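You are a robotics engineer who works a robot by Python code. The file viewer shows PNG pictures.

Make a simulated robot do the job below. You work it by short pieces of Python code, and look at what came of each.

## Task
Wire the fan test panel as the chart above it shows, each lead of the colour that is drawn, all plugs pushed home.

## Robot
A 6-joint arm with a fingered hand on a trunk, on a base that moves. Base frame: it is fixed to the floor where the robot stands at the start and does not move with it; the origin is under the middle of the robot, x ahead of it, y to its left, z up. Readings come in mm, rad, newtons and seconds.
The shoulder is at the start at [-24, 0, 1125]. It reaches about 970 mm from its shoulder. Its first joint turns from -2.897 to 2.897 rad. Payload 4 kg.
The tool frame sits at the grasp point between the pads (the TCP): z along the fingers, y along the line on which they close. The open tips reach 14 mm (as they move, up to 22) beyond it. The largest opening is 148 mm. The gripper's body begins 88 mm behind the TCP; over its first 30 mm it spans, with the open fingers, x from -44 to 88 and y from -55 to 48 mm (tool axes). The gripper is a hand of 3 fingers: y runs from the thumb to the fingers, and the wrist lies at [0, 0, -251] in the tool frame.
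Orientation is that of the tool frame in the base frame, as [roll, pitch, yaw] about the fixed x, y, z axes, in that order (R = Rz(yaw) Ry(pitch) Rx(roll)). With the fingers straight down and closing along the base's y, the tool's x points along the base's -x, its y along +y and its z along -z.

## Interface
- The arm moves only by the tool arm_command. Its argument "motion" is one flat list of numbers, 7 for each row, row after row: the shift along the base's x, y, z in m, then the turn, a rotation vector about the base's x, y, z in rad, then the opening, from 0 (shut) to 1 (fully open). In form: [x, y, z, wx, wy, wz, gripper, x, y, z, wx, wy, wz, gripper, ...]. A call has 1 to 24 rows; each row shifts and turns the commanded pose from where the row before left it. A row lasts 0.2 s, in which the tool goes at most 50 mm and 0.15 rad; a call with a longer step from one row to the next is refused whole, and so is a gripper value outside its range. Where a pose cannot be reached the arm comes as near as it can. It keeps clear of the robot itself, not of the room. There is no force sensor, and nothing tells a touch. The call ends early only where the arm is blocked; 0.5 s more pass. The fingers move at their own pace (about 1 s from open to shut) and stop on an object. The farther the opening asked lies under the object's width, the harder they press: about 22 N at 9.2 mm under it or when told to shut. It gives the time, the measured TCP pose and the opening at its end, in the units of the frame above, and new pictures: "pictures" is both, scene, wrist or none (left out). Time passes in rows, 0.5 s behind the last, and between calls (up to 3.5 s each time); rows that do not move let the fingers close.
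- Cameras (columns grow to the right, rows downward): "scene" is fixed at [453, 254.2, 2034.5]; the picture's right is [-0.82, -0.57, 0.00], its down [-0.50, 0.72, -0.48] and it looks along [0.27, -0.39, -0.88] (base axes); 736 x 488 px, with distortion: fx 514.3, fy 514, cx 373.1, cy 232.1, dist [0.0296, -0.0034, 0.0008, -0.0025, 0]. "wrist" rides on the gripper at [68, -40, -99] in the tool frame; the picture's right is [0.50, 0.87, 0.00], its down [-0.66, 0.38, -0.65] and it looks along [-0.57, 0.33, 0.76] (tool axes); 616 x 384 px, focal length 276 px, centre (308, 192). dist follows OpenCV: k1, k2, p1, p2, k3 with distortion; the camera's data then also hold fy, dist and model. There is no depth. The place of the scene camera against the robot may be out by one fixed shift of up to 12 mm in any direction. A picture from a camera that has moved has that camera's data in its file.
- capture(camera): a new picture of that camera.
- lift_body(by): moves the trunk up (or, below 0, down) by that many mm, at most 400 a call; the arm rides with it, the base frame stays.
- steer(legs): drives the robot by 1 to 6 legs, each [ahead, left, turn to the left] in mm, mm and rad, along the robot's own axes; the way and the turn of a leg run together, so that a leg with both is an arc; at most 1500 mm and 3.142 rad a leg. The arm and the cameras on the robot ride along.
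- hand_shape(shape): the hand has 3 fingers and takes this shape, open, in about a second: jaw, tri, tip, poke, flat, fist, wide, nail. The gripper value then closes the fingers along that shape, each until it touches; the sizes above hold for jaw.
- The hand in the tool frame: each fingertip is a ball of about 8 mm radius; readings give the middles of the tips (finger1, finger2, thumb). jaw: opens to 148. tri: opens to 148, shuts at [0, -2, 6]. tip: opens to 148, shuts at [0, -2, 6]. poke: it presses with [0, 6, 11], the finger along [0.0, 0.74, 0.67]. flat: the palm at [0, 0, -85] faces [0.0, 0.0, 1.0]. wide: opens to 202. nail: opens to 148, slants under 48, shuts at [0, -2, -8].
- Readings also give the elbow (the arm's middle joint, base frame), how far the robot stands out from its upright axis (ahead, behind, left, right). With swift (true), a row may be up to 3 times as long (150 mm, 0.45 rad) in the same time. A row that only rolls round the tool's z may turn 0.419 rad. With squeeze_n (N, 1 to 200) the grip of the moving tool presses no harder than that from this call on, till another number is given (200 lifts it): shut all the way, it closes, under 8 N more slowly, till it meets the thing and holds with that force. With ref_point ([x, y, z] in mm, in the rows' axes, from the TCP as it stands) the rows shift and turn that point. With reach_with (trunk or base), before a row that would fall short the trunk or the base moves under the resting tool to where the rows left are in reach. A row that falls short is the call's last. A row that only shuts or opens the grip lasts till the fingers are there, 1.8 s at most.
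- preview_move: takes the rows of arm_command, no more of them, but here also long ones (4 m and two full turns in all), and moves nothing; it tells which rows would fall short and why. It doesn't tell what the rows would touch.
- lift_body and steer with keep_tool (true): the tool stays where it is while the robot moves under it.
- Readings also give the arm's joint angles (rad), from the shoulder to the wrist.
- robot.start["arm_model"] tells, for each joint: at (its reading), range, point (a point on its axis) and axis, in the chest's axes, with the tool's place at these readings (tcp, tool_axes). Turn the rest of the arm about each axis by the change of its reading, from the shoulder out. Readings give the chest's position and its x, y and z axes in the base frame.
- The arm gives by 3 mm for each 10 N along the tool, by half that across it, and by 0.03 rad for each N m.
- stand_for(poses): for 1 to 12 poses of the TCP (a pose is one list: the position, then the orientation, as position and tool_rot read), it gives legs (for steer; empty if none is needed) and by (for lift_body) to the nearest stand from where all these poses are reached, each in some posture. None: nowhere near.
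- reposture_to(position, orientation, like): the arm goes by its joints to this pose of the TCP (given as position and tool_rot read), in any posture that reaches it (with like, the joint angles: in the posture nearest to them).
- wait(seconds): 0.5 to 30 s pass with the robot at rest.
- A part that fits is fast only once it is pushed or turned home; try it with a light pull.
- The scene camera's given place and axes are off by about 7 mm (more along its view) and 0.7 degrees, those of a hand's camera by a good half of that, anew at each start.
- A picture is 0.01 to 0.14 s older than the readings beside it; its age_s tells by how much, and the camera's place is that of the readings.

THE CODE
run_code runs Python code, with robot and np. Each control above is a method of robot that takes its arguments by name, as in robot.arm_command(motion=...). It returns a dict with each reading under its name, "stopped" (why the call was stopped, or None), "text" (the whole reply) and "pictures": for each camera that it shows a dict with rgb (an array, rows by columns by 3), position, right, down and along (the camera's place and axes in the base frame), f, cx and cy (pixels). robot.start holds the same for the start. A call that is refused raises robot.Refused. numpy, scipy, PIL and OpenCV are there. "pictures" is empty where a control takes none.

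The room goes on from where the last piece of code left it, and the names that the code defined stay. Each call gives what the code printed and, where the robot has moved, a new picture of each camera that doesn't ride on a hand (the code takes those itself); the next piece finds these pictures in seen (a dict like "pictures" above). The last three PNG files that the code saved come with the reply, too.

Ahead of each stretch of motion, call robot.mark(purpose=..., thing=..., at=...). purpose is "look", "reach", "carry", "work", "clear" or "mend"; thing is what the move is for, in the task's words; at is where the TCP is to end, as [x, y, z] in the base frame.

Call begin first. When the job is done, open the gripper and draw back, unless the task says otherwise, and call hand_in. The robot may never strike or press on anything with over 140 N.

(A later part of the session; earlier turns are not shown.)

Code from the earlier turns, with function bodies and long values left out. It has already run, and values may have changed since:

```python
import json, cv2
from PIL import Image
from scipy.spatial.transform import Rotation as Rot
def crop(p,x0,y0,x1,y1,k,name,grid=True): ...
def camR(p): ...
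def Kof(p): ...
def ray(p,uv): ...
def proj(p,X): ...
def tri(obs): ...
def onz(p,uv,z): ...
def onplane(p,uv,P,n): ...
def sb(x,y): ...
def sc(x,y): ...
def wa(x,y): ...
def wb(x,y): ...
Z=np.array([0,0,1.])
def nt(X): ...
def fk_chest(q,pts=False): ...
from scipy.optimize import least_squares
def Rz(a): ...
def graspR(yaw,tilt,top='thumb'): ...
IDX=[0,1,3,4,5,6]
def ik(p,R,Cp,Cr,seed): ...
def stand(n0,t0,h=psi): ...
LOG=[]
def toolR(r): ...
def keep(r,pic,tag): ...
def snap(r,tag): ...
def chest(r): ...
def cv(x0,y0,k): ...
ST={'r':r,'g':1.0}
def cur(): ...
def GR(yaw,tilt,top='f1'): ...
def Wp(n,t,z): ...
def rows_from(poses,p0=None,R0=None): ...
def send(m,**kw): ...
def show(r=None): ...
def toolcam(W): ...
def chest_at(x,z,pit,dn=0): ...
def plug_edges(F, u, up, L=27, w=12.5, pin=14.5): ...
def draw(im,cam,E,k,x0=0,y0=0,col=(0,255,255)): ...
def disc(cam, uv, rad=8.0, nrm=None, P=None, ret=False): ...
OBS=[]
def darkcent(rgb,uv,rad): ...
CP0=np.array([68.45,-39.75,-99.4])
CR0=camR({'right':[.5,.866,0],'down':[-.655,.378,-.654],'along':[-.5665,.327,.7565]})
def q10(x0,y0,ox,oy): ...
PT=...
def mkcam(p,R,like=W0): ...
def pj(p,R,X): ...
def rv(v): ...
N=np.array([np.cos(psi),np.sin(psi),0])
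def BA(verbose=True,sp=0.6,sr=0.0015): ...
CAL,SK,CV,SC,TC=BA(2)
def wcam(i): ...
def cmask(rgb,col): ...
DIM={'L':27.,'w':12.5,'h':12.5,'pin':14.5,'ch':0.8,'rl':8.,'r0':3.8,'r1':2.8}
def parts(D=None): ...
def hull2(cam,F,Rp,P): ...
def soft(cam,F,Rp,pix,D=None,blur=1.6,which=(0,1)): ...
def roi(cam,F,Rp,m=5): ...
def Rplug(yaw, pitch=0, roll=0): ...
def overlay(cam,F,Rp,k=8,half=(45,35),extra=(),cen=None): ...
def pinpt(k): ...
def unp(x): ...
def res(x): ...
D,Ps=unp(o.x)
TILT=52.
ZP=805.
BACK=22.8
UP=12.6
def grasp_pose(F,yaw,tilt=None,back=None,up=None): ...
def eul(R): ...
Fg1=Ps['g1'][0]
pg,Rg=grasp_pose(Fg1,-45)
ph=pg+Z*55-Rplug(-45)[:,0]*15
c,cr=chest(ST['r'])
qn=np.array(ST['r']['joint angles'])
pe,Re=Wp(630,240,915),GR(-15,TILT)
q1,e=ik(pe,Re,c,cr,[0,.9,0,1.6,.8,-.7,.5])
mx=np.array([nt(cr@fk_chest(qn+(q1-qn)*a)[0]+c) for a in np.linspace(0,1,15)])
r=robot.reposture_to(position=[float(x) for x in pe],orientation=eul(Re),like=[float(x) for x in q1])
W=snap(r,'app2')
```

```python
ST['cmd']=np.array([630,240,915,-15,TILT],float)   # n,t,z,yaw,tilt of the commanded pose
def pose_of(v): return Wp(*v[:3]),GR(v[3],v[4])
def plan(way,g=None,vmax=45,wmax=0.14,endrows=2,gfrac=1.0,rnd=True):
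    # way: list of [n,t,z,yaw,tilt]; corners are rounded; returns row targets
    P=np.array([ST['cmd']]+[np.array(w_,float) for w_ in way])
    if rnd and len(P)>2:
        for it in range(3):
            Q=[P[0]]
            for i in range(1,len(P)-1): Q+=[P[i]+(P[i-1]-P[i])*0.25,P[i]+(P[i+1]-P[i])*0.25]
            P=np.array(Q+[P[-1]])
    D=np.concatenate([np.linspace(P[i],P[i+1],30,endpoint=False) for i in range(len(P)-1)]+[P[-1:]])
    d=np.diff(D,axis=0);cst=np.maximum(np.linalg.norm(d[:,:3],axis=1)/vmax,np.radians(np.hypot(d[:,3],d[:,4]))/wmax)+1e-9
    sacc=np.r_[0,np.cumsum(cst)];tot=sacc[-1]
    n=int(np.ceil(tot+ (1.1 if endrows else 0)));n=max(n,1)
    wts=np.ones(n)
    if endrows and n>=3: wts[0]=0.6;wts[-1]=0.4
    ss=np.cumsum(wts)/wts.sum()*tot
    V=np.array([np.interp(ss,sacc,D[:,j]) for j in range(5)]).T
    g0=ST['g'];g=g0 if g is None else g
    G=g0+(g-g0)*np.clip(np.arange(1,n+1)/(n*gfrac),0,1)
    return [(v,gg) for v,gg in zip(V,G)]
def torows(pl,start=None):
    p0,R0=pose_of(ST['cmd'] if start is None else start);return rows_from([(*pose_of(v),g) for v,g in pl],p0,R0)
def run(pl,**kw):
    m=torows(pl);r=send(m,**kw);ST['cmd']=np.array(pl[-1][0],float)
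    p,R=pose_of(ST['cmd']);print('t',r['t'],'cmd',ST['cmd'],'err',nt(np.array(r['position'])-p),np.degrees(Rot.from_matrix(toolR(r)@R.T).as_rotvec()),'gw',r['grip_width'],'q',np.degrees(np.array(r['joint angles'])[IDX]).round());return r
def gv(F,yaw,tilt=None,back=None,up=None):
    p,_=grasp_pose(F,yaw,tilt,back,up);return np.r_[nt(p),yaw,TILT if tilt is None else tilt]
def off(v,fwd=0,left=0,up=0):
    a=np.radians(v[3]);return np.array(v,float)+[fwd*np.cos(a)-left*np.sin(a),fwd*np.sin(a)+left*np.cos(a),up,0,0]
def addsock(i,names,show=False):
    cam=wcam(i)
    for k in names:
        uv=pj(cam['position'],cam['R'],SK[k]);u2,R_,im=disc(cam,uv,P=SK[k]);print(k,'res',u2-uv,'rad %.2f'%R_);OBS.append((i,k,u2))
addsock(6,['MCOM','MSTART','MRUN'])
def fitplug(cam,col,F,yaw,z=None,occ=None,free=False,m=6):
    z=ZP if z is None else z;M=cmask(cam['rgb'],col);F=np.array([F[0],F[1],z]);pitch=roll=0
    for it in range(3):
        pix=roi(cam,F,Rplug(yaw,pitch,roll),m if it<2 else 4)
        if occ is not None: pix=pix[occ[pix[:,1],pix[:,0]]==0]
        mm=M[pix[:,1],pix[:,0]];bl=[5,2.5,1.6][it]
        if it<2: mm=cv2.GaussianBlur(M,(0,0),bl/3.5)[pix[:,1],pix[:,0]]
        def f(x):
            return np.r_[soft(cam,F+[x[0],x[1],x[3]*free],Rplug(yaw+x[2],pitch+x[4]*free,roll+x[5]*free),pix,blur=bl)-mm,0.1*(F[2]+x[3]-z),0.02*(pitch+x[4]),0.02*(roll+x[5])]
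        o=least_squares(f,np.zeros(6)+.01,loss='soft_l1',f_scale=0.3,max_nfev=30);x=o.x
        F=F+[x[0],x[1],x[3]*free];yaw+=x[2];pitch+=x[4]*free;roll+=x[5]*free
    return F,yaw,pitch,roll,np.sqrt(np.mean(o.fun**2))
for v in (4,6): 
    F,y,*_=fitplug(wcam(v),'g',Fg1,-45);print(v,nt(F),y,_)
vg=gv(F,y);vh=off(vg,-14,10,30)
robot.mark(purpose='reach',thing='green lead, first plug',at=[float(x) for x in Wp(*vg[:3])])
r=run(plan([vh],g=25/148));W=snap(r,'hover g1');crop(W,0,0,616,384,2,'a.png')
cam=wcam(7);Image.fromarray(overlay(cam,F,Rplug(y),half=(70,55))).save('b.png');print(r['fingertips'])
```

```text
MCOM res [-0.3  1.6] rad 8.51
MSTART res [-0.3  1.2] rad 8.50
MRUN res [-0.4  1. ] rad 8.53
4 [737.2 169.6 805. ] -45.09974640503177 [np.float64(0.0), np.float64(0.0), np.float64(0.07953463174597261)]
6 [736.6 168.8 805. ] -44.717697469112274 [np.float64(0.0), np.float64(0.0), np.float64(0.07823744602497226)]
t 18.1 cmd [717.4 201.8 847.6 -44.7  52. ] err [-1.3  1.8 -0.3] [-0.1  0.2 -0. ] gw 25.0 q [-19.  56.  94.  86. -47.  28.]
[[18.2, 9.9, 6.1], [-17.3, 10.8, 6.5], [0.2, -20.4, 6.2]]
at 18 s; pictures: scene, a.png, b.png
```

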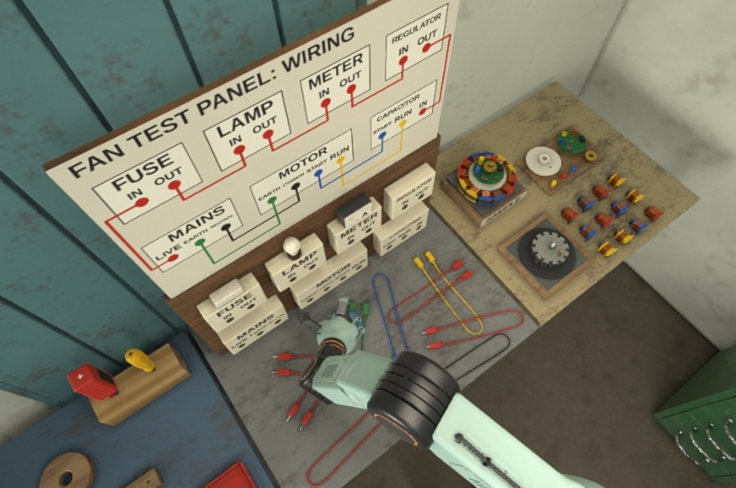

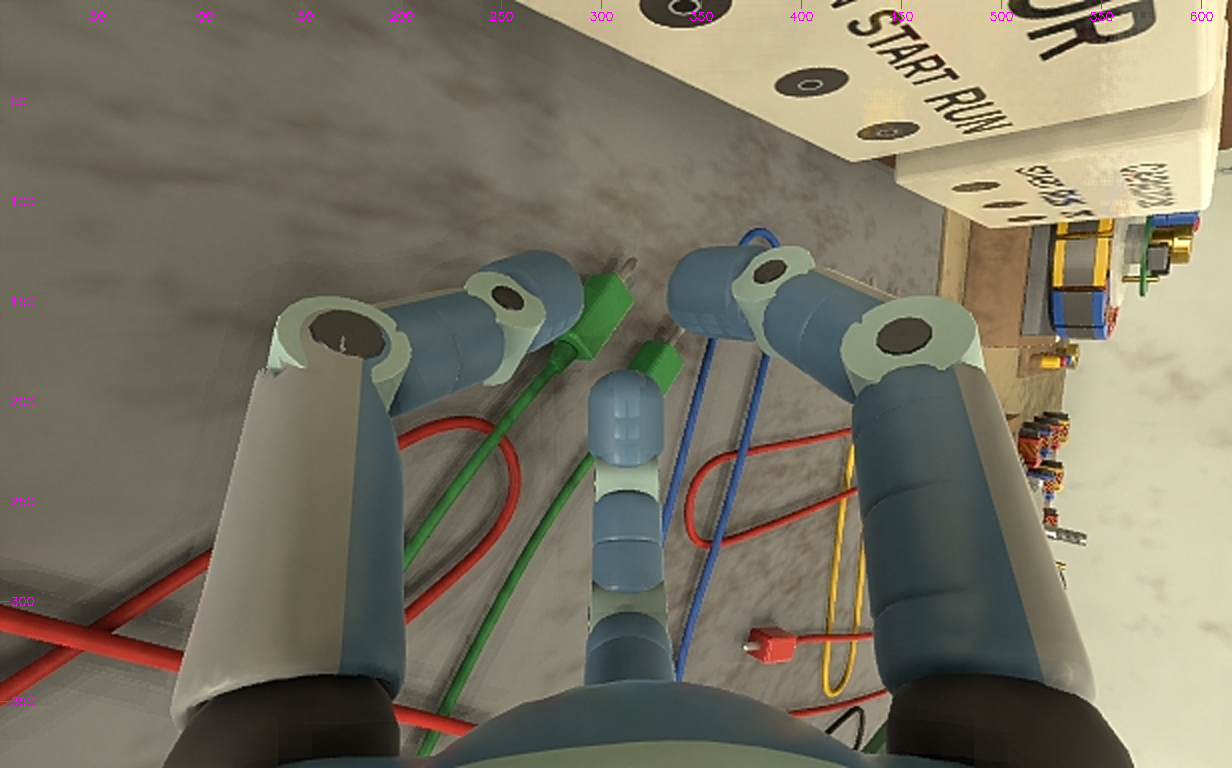

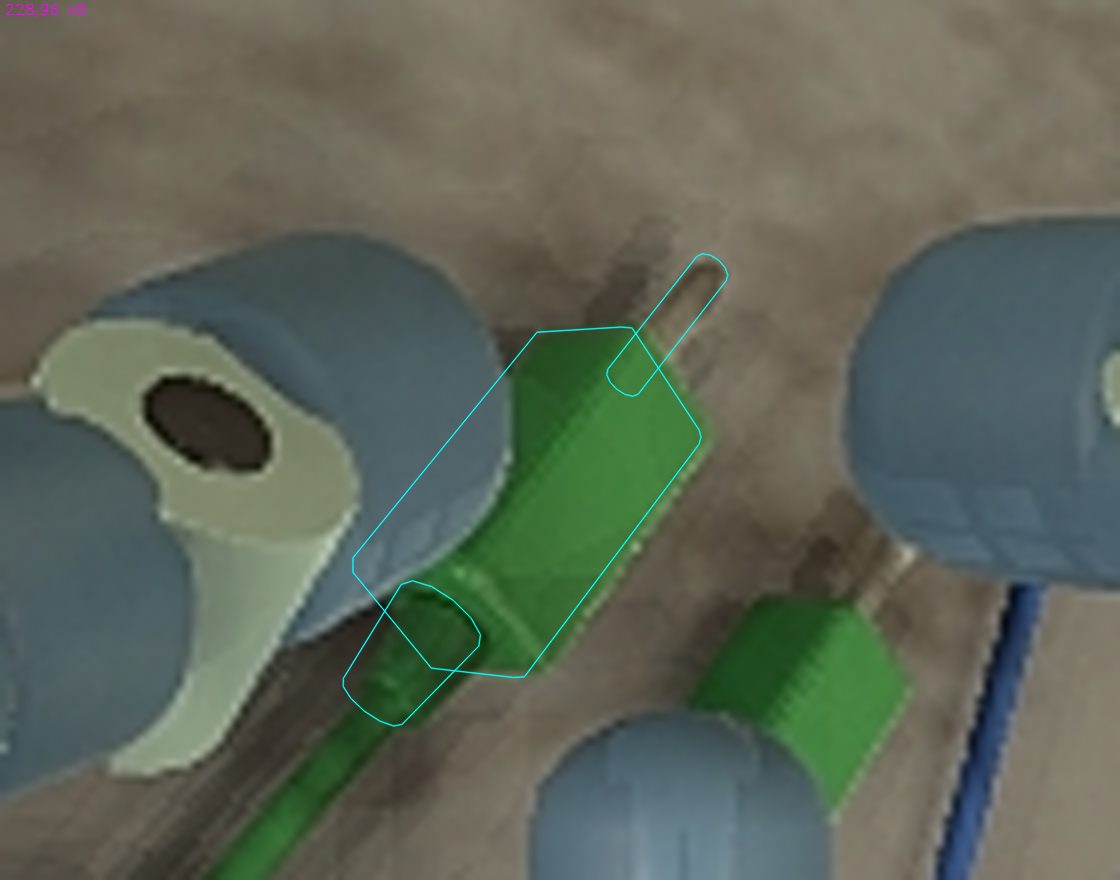

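```python
addsock(7,['MSTART','MRUN'])
q8=lambda x0,y0:(lambda x,y:(x0+x/8-.5,y0+y/8-.5))
PT['g1'].append((7,q8(228,96)(714,268)))
CAL,SK,CV,SC,TC=BA(2)
def camtcp(L):
    R=camR(L)@CR0.T;return np.array(L['position'])-R@CP0,R
for i,L in enumerate(LOG):
    p,R=camtcp(L);print(i,nt(p),nt(L['tp']),nt(p-L['tp']),np.degrees(Rot.from_matrix(R@L['tR'].T).as_rotvec()).round(2))
def fingermask(rgb,dil=2):
    a=cv2.GaussianBlur(rgb,(0,0),0.8).astype(np.float32);R,G,B=a[...,0],a[...,1],a[...,2]
    m=((B-R>6)&(G-R>0.35*(B-R))&(B>=G-6)).astype(np.uint8)
    m=cv2.morphologyEx(m,cv2.MORPH_OPEN,np.ones((3,3),np.uint8));return cv2.dilate(m,cv2.getStructuringElement(cv2.MORPH_ELLIPSE,(2*dil+1,2*dil+1)))
for v in (4,6,7):
    cam=wcam(v);F,y,*_=fitplug(cam,'g',Fg1,-45,occ=fingermask(cam['rgb']));print(v,nt(F),y,_)
print(fitplug(cam,'g',F,y,occ=fingermask(cam['rgb']),free=True))
Image.fromarray(overlay(cam,F,Rplug(y),half=(70,55))).save('b.png')
```

```text
MSTART res [2.5 0.2] rad 8.50
MRUN res [ 1.9 -0. ] rad 8.43
he [-2.2  2.3 -2.4  1.2  1.6  5.5] +- [0.4 0.7 1.  1.4 1.6 2.3]
sc [-1.4  4.2  1.5 -7.8  3.4  9.7] +- [2.9 3.4 2.6 2.4 2.8 3.3]
n 784.13 +- 0.71
yaw 0.66 +- 3.43
zl 867.55 +- 0.93
zu 1027.32 +- 0.92
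zp 805.01 +- 1.1
t [444.2 396.4 348.4 258.5 210.6 162.8 114.9  20.  -27.9 -76.4 430.5 382.4 280.9 232.3 130.8  82.8 -19.7 -67.5] +- 
views [0, 2, 3, 4, 5, 6, 7]
[[-0.1  0.2  0.1 -0.4  0.1  1. ]
 [ 0.1 -0.1 -0.   0.5 -0.4 -0.3]
 [ 0.4 -0.9 -0.  -0.7 -0.  -0.8]
 [-0.3  0.1 -0.1 -0.3  0.4 -0.2]
 [-0.3  0.   0.1  0.5  0.1 -0.5]
 [ 0.4  0.   0.4 -0.4 -0.8  0.5]
 [-0.1  0.4 -0.5  0.4 -0.1 -0.4]]
cost 21.42864554657587 208 [((4, 'g1'), array([-0.3,  2.1]))]
0 [ 284.7  195.9 1200.8] [ 284.   197.1 1200.7] [ 0.7 -1.2  0.1] [ 0.1 -0.1 -0. ]
1 [ 283.8  195.7 1081.1] [ 283.9  196.7 1081.4] [-0.1 -1.  -0.3] [0.1 0.1 0.1]
2 [ 433.7  256.8 1081.4] [ 433.2  256.9 1080.9] [ 0.5 -0.2  0.5] [-0.   0.1 -0. ]
3 [432.6 257.8 977.4] [432.2 257.6 976.5] [0.3 0.1 0.9] [-0.  -0.1  0. ]
4 [646.2 211.6 905.5] [645.2 211.9 904.6] [ 1.  -0.3  0.9] [ 0.1 -0.   0.2]
5 [ 644.8  211.6 1153.7] [ 643.5  212.6 1153.4] [ 1.3 -1.   0.3] [-0.  -0.1 -0. ]
6 [630.7 239.2 914.2] [630.9 239.7 915.3] [-0.2 -0.5 -1.1] [-0.1 -0.  -0.1]
7 [718.  203.3 848. ] [716.1 203.6 847.3] [ 1.9 -0.3  0.7] [ 0.  0. -0.]
4 [737.1 169.  805. ] -45.13344905238541 [np.float64(0.0), np.float64(0.0), np.float64(0.08097798024758768)]
6 [737.5 168.5 805. ] -44.59711957224247 [np.float64(0.0), np.float64(0.0), np.float64(0.08028812042516734)]
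7 [736.1 168.1 805. ] -44.50113969420104 [np.float64(0.0), np.float64(0.0), np.float64(0.11162924539429248)]
(array([750.1, -84.6, 804.7]), np.float64(-45.95669035953839), np.float64(-2.5083941491440553), np.float64(-0.0873805021419744), np.float64(0.10731865850274033))
at 18 s; pictures: b.png
```

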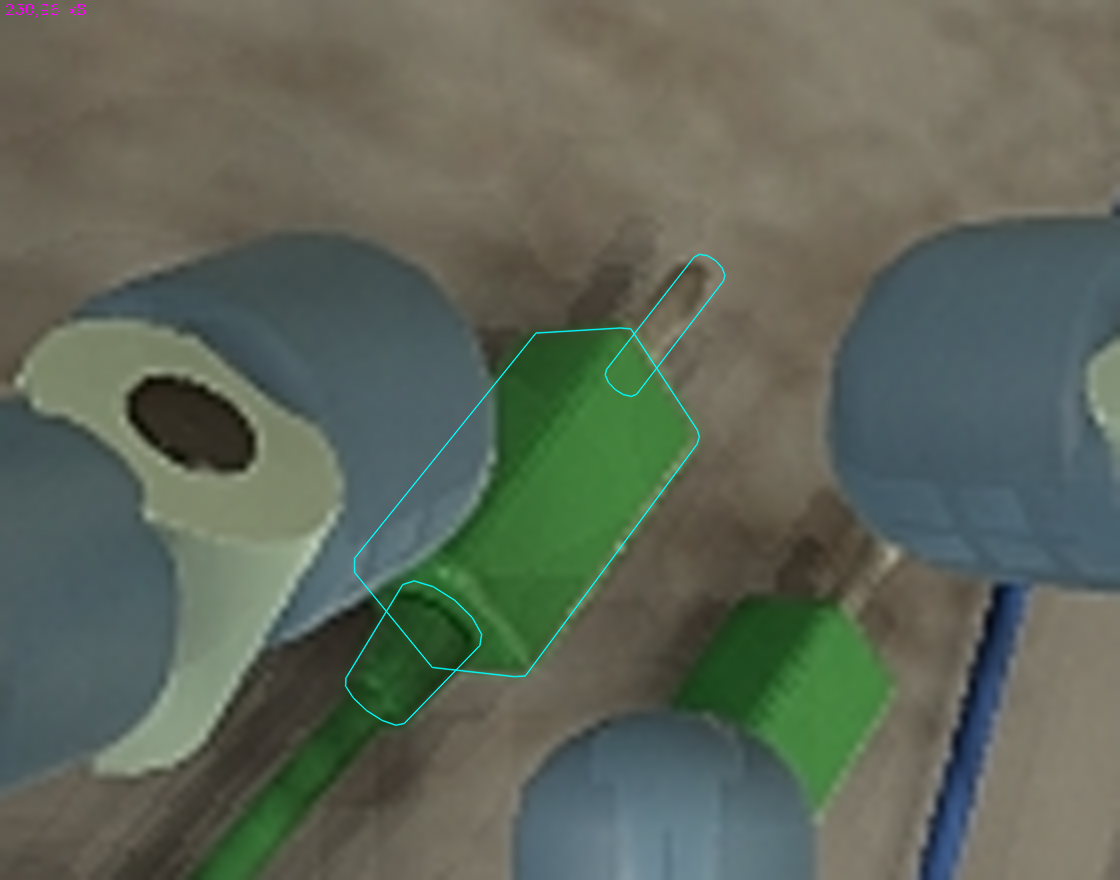

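```python
def meas(L): 
    p,R=camtcp(L);return (p+L['tp'])/2,Rot.from_matrix([R,L['tR']]).mean().as_matrix()
def cerr(L): return np.r_[nt(meas(L)[0])-ST['cmd'][:3],0,0]
Fg1=Wp(736.6,168.4,805);vg=gv(Fg1,-44.7);e_=cerr(LOG[7])*0.7;print(vg,e_)
r=run(plan([off(vg,0,0,14)-e_,vg-e_],vmax=14));W=snap(r,'at g1');print(nt(meas(W)[0]),r['fingertips'])
cam=wcam(W);Image.fromarray(overlay(cam,Fg1,Rplug(-44.7),half=(80,60))).save('b.png');crop(W,0,0,616,384,2,'a.png')
```

```text
[720.4 184.4 817.6 -44.7  52. ] [-0.3  1.2  0.   0.   0. ]
t 19.3 cmd [720.7 183.3 817.6 -44.7  52. ] err [0.7 1.1 2.1] [-0.1 -0.   0. ] gw 25.2 q [-17.  59.  93.  82. -47.  31.]
[721.1 184.7 820.3] [[18.2, 9.9, 6.1], [-17.0, 10.8, 5.8], [-0.2, -19.2, 4.6]]
at 19 s; pictures: scene, b.png, a.png
```

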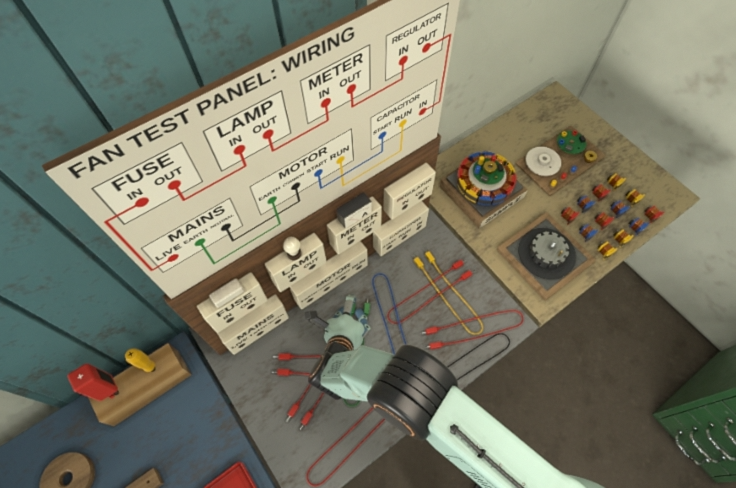

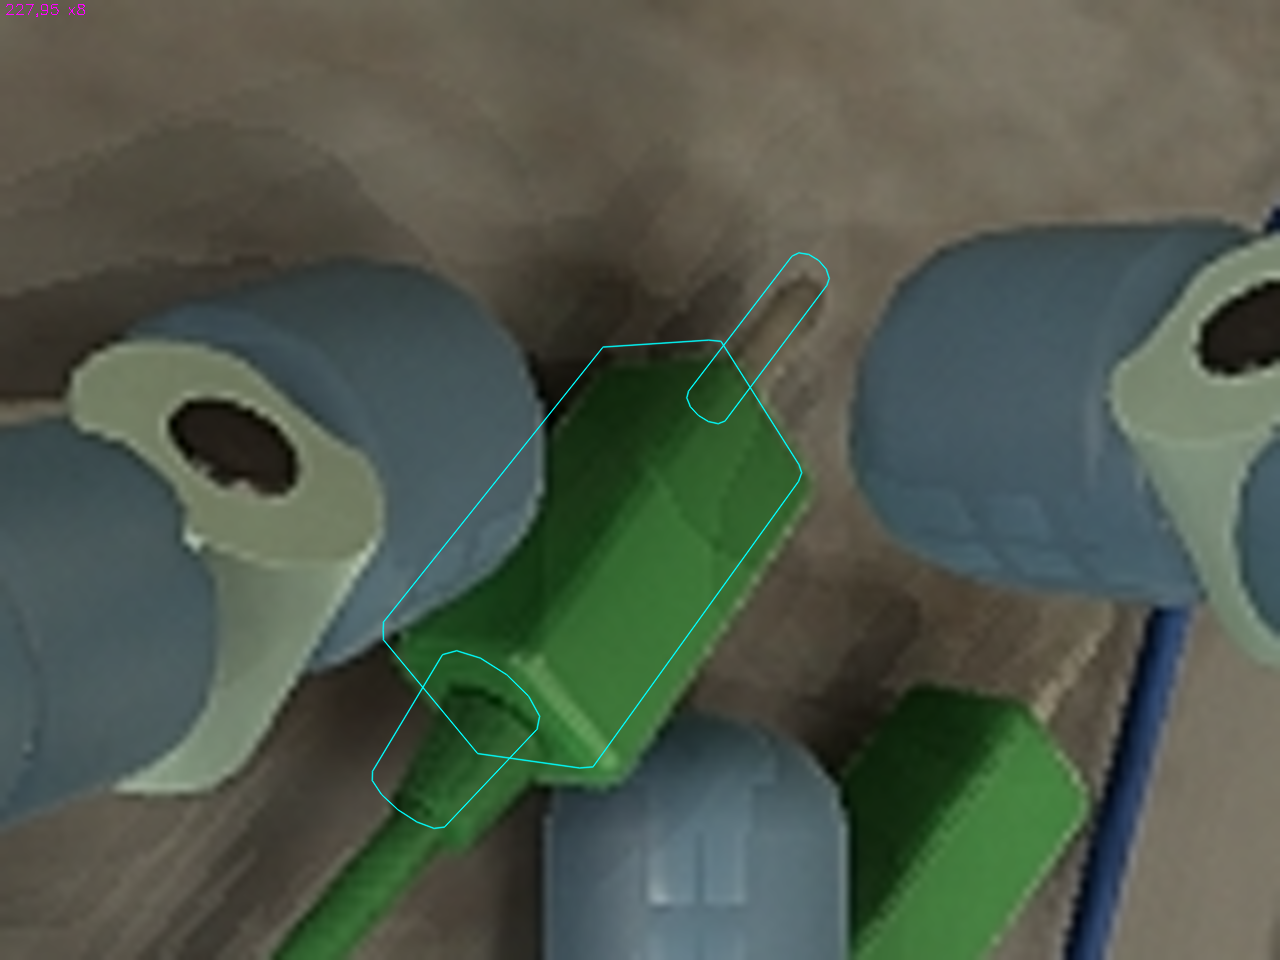

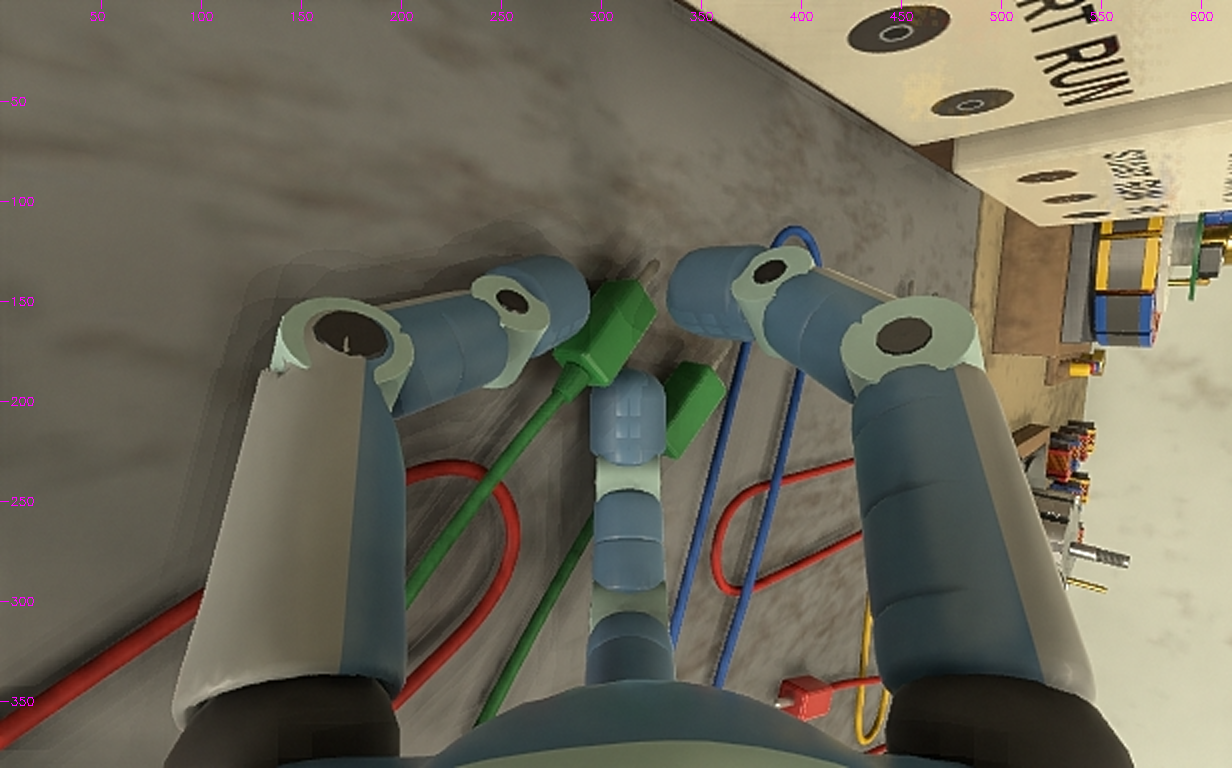

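```python
addsock(8,['MSTART','MRUN'])
CAL,SK,CV,SC,TC=BA(1)
def handcam(L,tilt=None):
    # wrist camera in the grasp frame (x forward, y left, z up at the nominal tilt; origin TCP)
    G=graspR(0,np.radians(TILT if tilt is None else tilt),'f1');c=mkcam(G@TC[0],G@TC[1]);c['R']=G@TC[1];c['rgb']=L['rgb'];return c,G
def Rh(yaw,pitch=0,roll=0): return Rz(np.radians(yaw))@Rot.from_euler('xy',[roll,-pitch],degrees=True).as_matrix()
def fithand(L,col,x0,sig=(5,1,2,3,5,3),occ=None,tilt=None,pin=None,prior=None):
    cam,G=handcam(L,tilt);M=cmask(cam['rgb'],col);x=np.array(x0,float);pr=np.array(x0 if prior is None else prior,float);occ=fingermask(cam['rgb']) if occ is None else occ
    for it in range(3):
        pix=roi(cam,x[:3],Rh(*x[3:]),6 if it<2 else 4);pix=pix[occ[pix[:,1],pix[:,0]]==0];bl=[4,2.2,1.6][it]
        mm=M[pix[:,1],pix[:,0]]
        def f(x):
            o=[soft(cam,x[:3],Rh(*x[3:]),pix,blur=bl)-mm,0.6*(x-pr)/np.array(sig)]
            if pin is not None: o.append(1.2*(pj(cam['position'],cam['R'],x[:3]+Rh(*x[3:])[:,0]*(DIM['pin']-0.5))-pin))
            return np.concatenate(o)
        o=least_squares(f,x+1e-3,loss='soft_l1',f_scale=0.4,max_nfev=30);x=o.x
    return x,cam
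x,hc=fithand(LOG[8],'g',[22,0,-14,0,0,0],sig=(5,3,1,3,.5,.5));print(x)
G=handcam(LOG[8])[1];print(LOG[8]['tips']@G.T)
F,y,*_=fitplug(wcam(8),'g',Fg1,-45,occ=fingermask(LOG[8]['rgb']),free=True);print(nt(F),y,_)
Image.fromarray(overlay(hc,x[:3],Rh(*x[3:]),half=(70,55))).save('b.png')
```

```text
MSTART res [2.2 1.5] rad 8.60
MRUN res [1.7 1. ] rad 8.56
he [-2.3  2.4 -2.7  1.1  1.8  5.3] +- [0.3 0.6 1.  1.4 1.5 2.3]
sc [-1.6  4.1  1.2 -7.7  3.3  9.2] +- [2.9 3.4 2.6 2.4 2.8 3.2]
n 783.77 +- 0.63
yaw 1.21 +- 3.36
zl 868.04 +- 0.83
zu 1027.71 +- 0.85
zp 805.54 +- 1.0
t [444.1 396.3 348.4 258.6 210.7 162.9 115.1  20.2 -27.7 -76.2 430.4 382.4 281.  232.4 131.   83.  -19.4 -67.2] +- 
cost 22.294031886380974 218 [((4, 'g1'), array([-0.3,  2.2]))]
[ 22.4  -2.5 -15.7   1.2  -0.   -0. ]
[[ 17.6   0.5  12.6]
 [ -1.2 -17.9 -10.9]
 [ -2.4  16.5 -10.5]]
[735.3 167.4 804.3] -44.4877984080033 [np.float64(-1.4174163724496591), np.float64(-5.739241471852249), np.float64(0.20353087725119215)]
at 19 s; pictures: b.png
```

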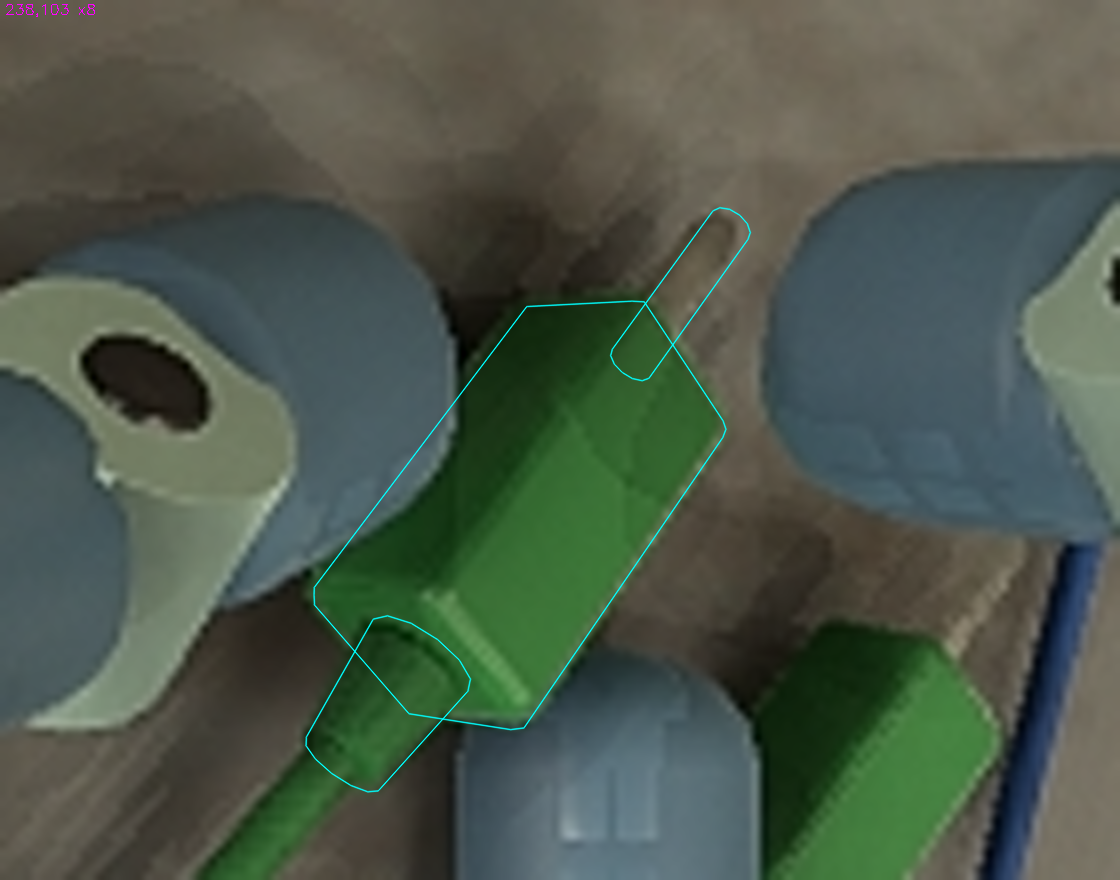

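```python
r=run([(ST['cmd'],0.0)]);W=snap(r,'closed g1');print(np.array(r['fingertips'])@G.T,nt(meas(W)[0]))
x,hc=fithand(W,'g',[22,0,-14,0,0,0]);print(x)
Image.fromarray(overlay(hc,x[:3],Rh(*x[3:]),half=(70,55))).save('b.png');crop(W,0,0,616,384,2,'a.png')
```

```text
t 20.0 cmd [720.7 183.3 817.6 -44.7  52. ] err [-0.3  1.   0.6] [-0.  -0.2  0.1] gw 10.8 q [-17.  59.  93.  81. -47.  32.]
[[ 12.4   0.5   6.2]
 [  0.9 -14.5  -9.6]
 [  0.6  11.7  -8.3]] [721.1 183.5 818.6]
[ 20.9  -3.3 -15.2  -7.6 -15.6  -0.5]
at 20 s; pictures: scene, b.png, a.png
```

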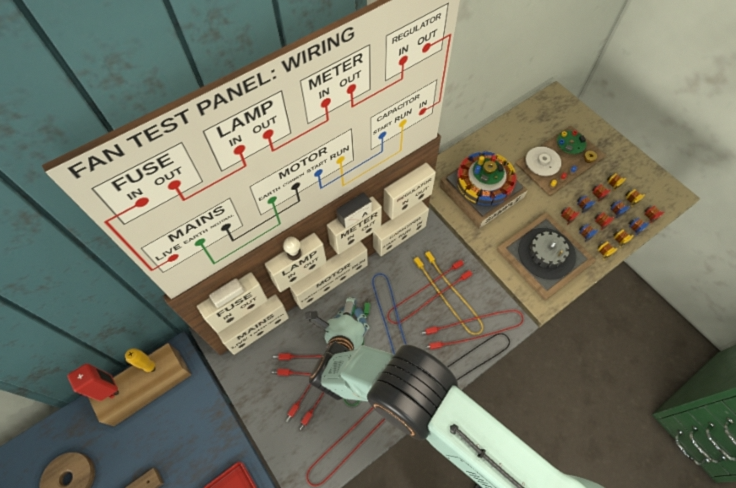

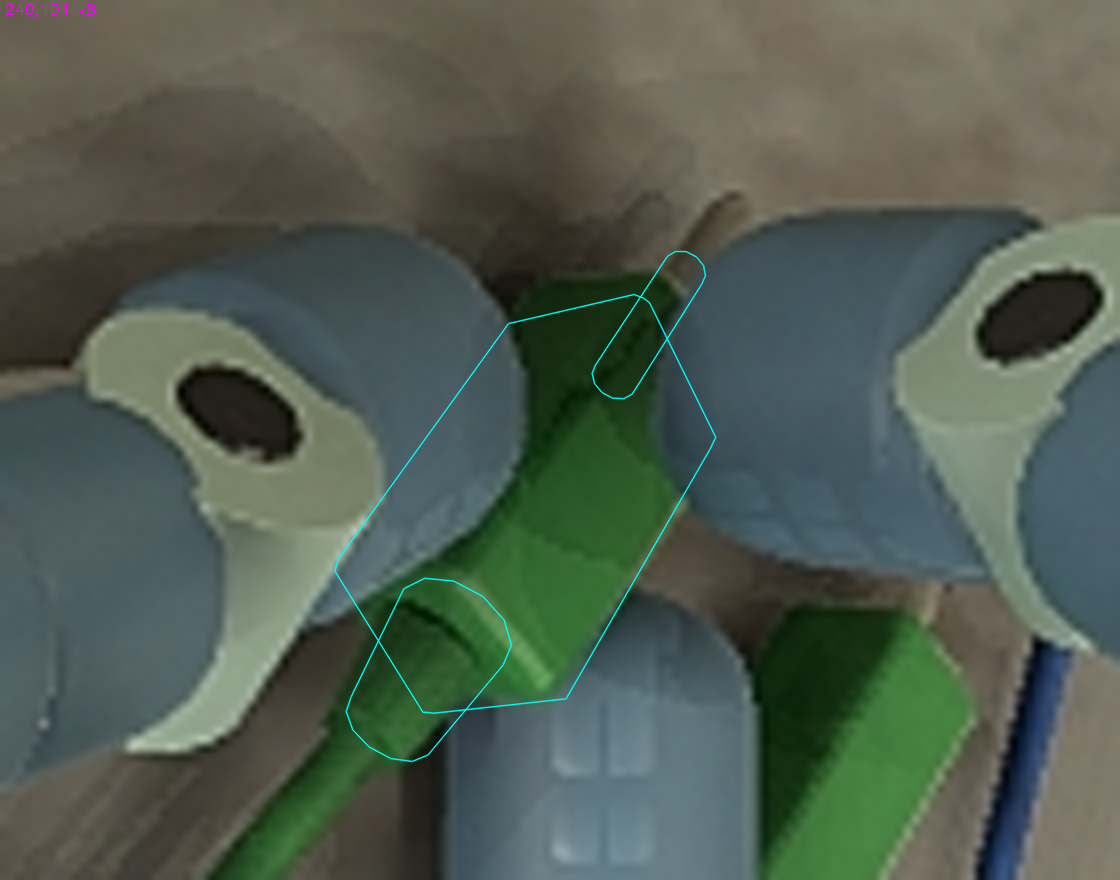

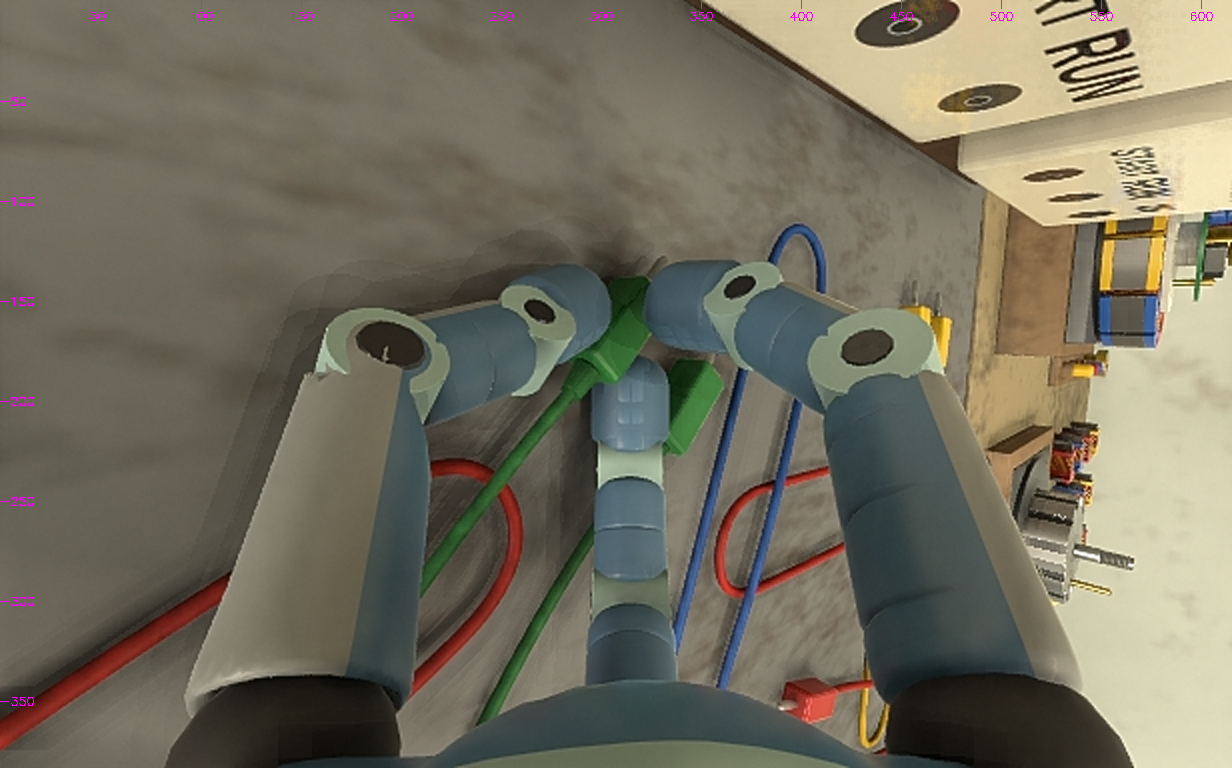

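```python
from scipy import ndimage as ndi
def cmask(rgb,col):
    a=rgb.astype(np.float32);R,G,B=a[...,0],a[...,1],a[...,2];S=(R+G+B)/3+8
    if col=='k': return np.clip((100-(R+G+B)/3)/42,0,1)
    v={'r':R-1.25*G+0.17*B,'g':G-0.52*R-0.48*B,'b':B-1.75*G+0.85*R,'y':0.5*(R+G)-1.25*B}[col]
    thr={'r':0.45,'g':0.25,'b':0.22,'y':0.45}[col]
    b=v/S>thr
    if col=='r': b&=G<0.55*R
    if col=='y': b&=G>0.6*R
    inner=ndi.binary_erosion(b)
    if not inner.any(): return b.astype(np.float32)
    d,idx=ndi.distance_transform_edt(~inner,return_indices=True);amp=v[idx[0],idx[1]]
    m=np.clip((v/amp-0.1)/0.8,0,1);m[d>4.5]=0;m[inner]=1
    return m
robot.mark(purpose='carry',thing='green lead, first plug to MAINS EARTH',at=[float(x) for x in SK['EARTH']-N*23+Z*13.5])
v0=ST['cmd']
r=run([(off(v0,0,0,6),0),(off(v0,-1,0,15),0),(off(v0,-3,2,27),0),(off(v0,-6,6,38),0)]);W=snap(r,'lift g1');tp=np.array(r['fingertips'])@G.T;print(tp)
x,hc=fithand(W,'g',[23,tp[1:,1].mean(),-13.5,0,0,0]);print(x)
Image.fromarray(overlay(hc,x[:3],Rh(*x[3:]),half=(70,55))).save('b.png');crop(W,0,0,616,384,2,'a.png')
```

```text
t 21.3 cmd [720.6 191.7 855.6 -44.7  52. ] err [-1.2  0.7  0.7] [ 0.  -0.1  0.1] gw 5.7 q [-18.  54.  95.  85. -47.  28.]
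[[  1.4  -0.3  -3.7]
 [  3.5 -10.8  -3.2]
 [  0.   11.4  -8.4]]
[ 41.3 -27.4 -43.6   0.9  33.5 -28.6]
at 21 s; pictures: scene, b.png, a.png
```

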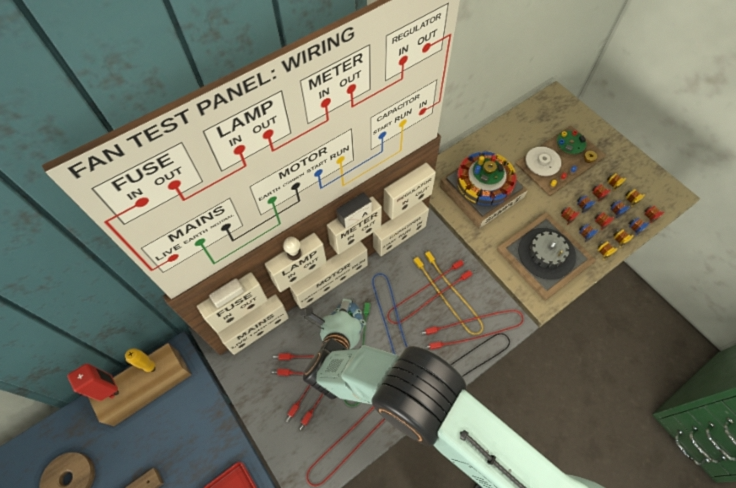

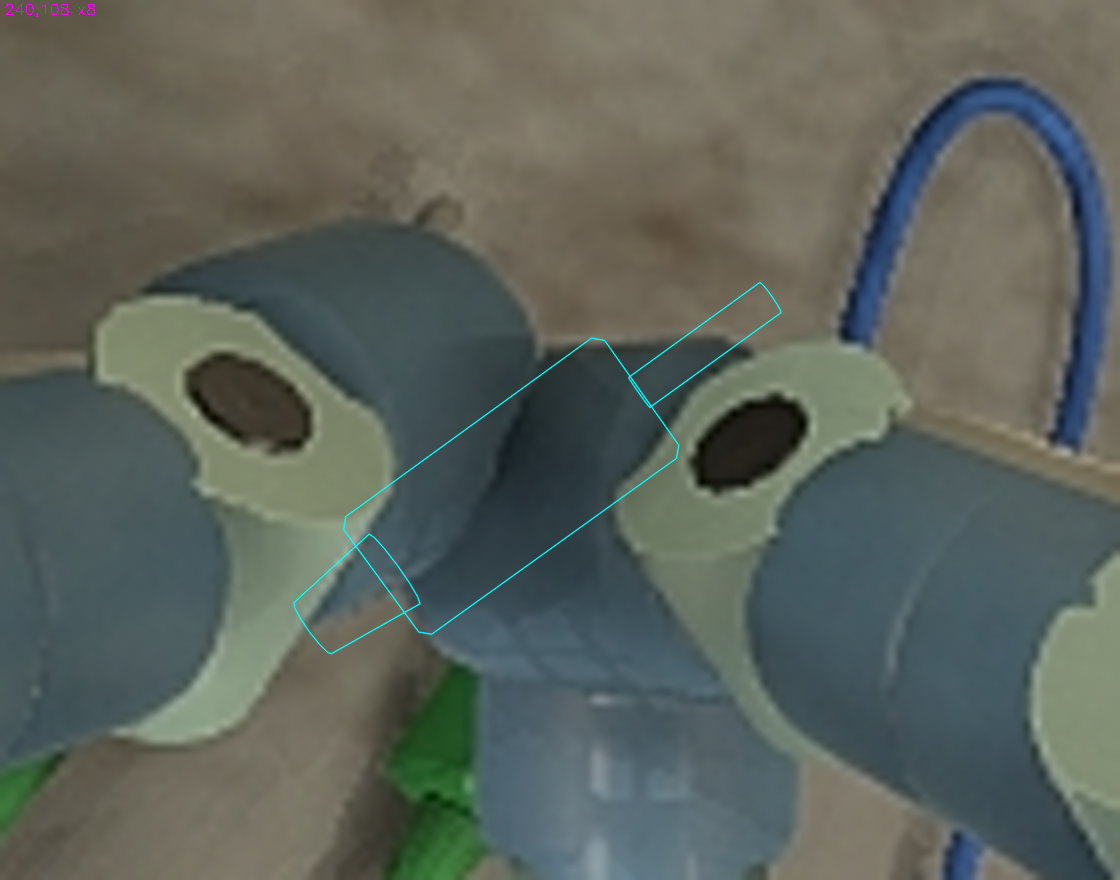

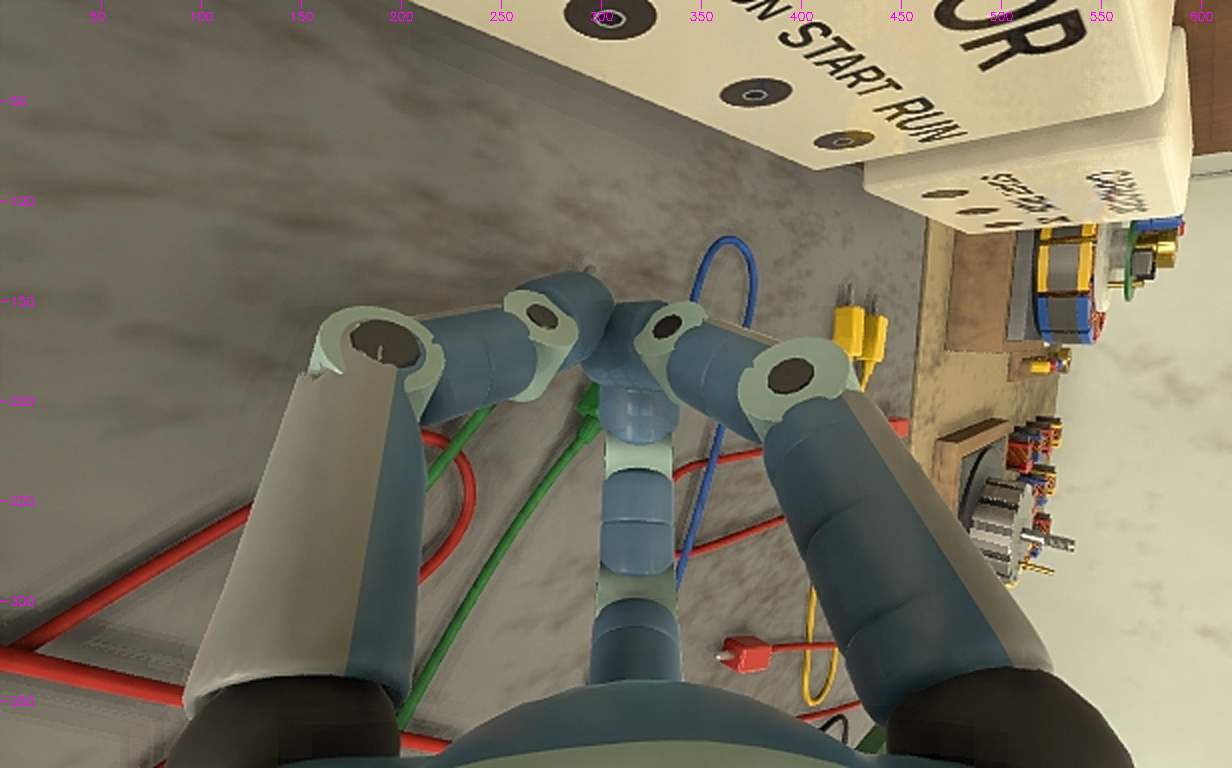

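```python
robot.mark(purpose='mend',thing='green lead, first plug (grip anew)',at=[float(x) for x in Wp(*vg[:3])])
r=run([(off(vg,-12,10,28),25/148)]);r=run([(ST['cmd'],25/148)]) if r['grip_width']<23 else r
W=snap(r,'hover g1 b');print(np.array(r['fingertips'])@G.T)
cam=wcam(W);F,y,*_=fitplug(cam,'g',Fg1,-45,z=806.5,occ=fingermask(cam['rgb']));print(nt(F),y,_)
Image.fromarray(overlay(cam,F,Rplug(y),half=(70,55))).save('b.png')
x,hc=fithand(LOG[9],'g',[23,-1.4,-13.5,0,0,0]);print(x)
Image.fromarray(overlay(hc,x[:3],Rh(*x[3:]),half=(70,55))).save('a.png')
```

```text
t 22.0 cmd [718.9 200.  845.6 -44.7  52. ] err [0.4 0.9 0.2] [-0.   0.  -0.1] gw 22.9 q [-19.  56.  94.  85. -47.  28.]
t 22.2 cmd [718.9 200.  845.6 -44.7  52. ] err [0.5 0.7 0.2] [-0.  -0.1  0. ] gw 23.2 q [-19.  56.  94.  85. -47.  28.]
[[ 17.   -0.4  11.7]
 [ -2.1 -17.7 -12.5]
 [ -2.4  18.6 -12.3]]
[735.7 167.8 806.5] -41.08521051943858 [np.float64(0.0), np.float64(0.0), np.float64(0.08608487613585493)]
[ 21.2  -0.  -10.1   0.   -2.2   0.7]
at 22 s; pictures: scene, b.png, a.png
```

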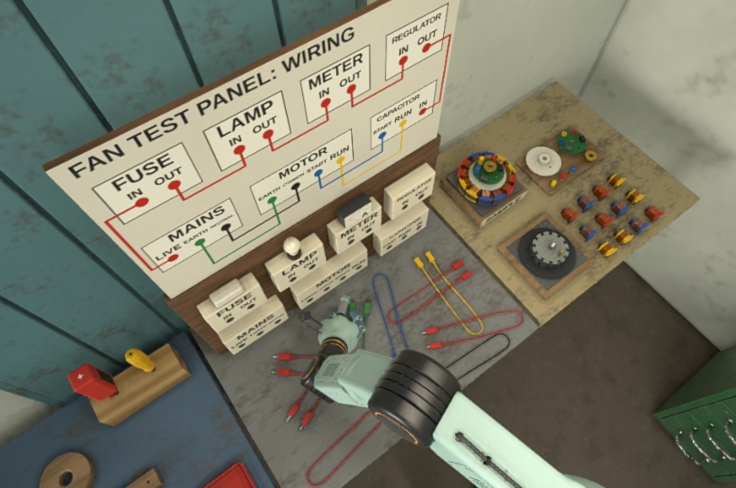

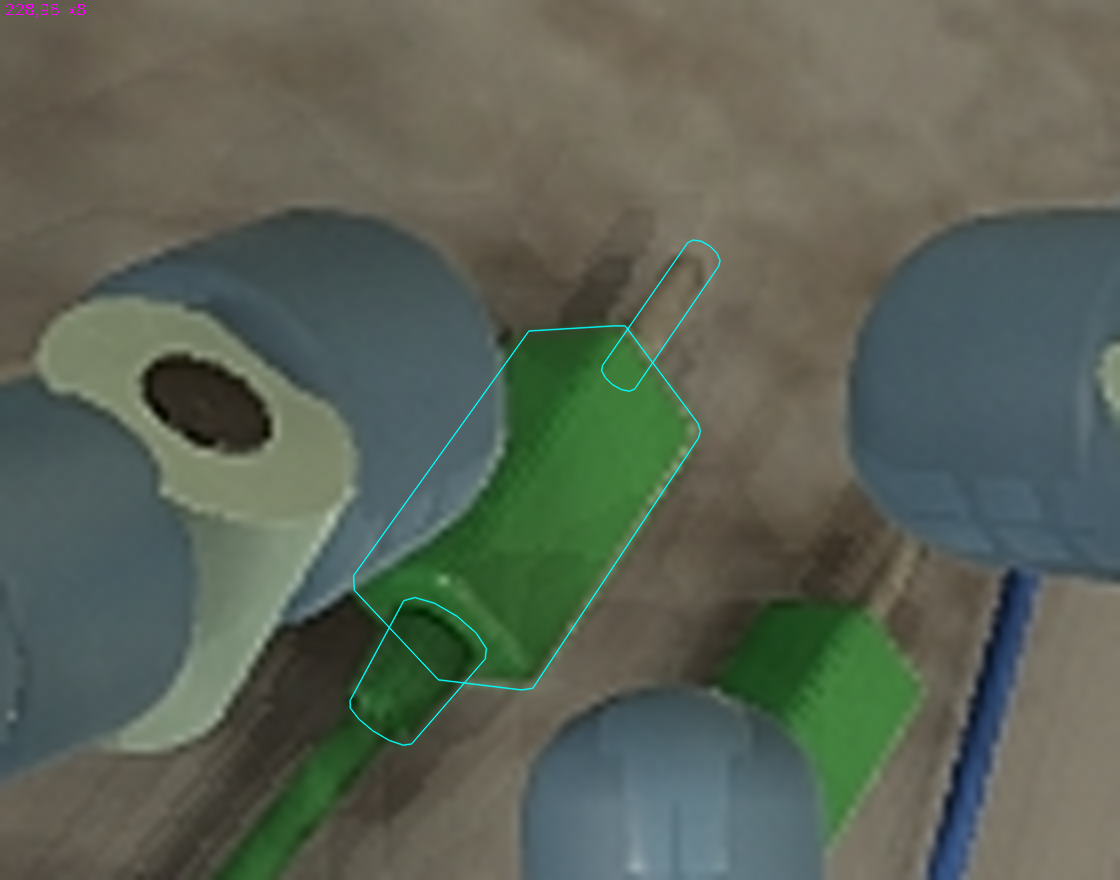

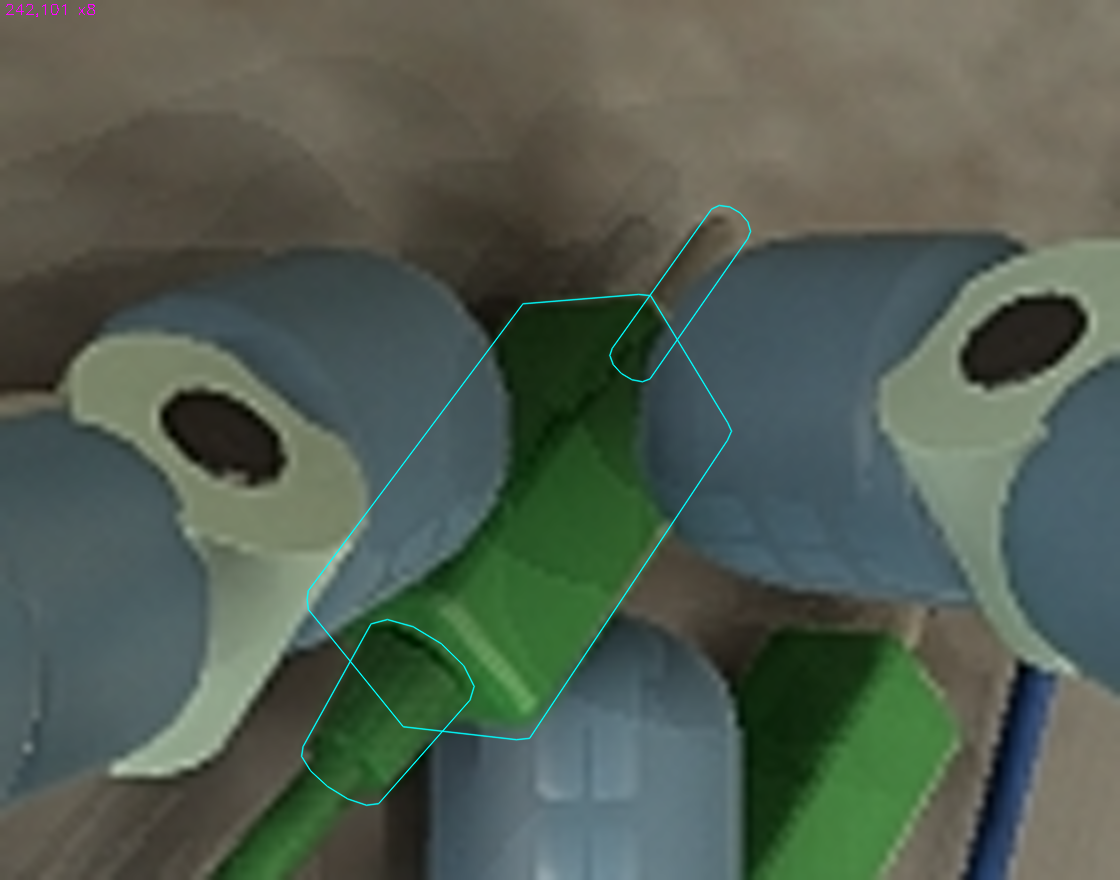

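```python
Fg1=F.copy();vg=gv(Fg1,-42,back=22.0);vg[2]=818.5;e_=np.array([0.3,0.9,0,0,0])
r=run(plan([off(vg,0,0,12)-e_,vg-e_],vmax=14)+[(vg-e_,9/148)]*3);W=snap(r,'closed g1 b');tp=np.array(r['fingertips'])@G.T;print(tp,nt(meas(W)[0]))
x,hc=fithand(W,'g',[22,tp[1:,1].mean(),-13,0,0,0]);print(x)
Image.fromarray(overlay(hc,x[:3],Rh(*x[3:]),half=(70,55))).save('b.png')
```

```text
t 24.8 cmd [719.  181.6 818.5 -42.   52. ] err [-0.9  0.9  1. ] [-0.  -0.1  0.1] gw 12.5 q [-16.  58.  96.  77. -46.  34.]
[[  5.1   0.5   3.3]
 [  1.6 -13.3  -7.9]
 [ -0.2  12.3  -8.7]] [719.4 182.2 818.8]
[ 19.8   1.2 -10.9   1.8  -4.8  -2.4]
at 25 s; pictures: scene, b.png
```

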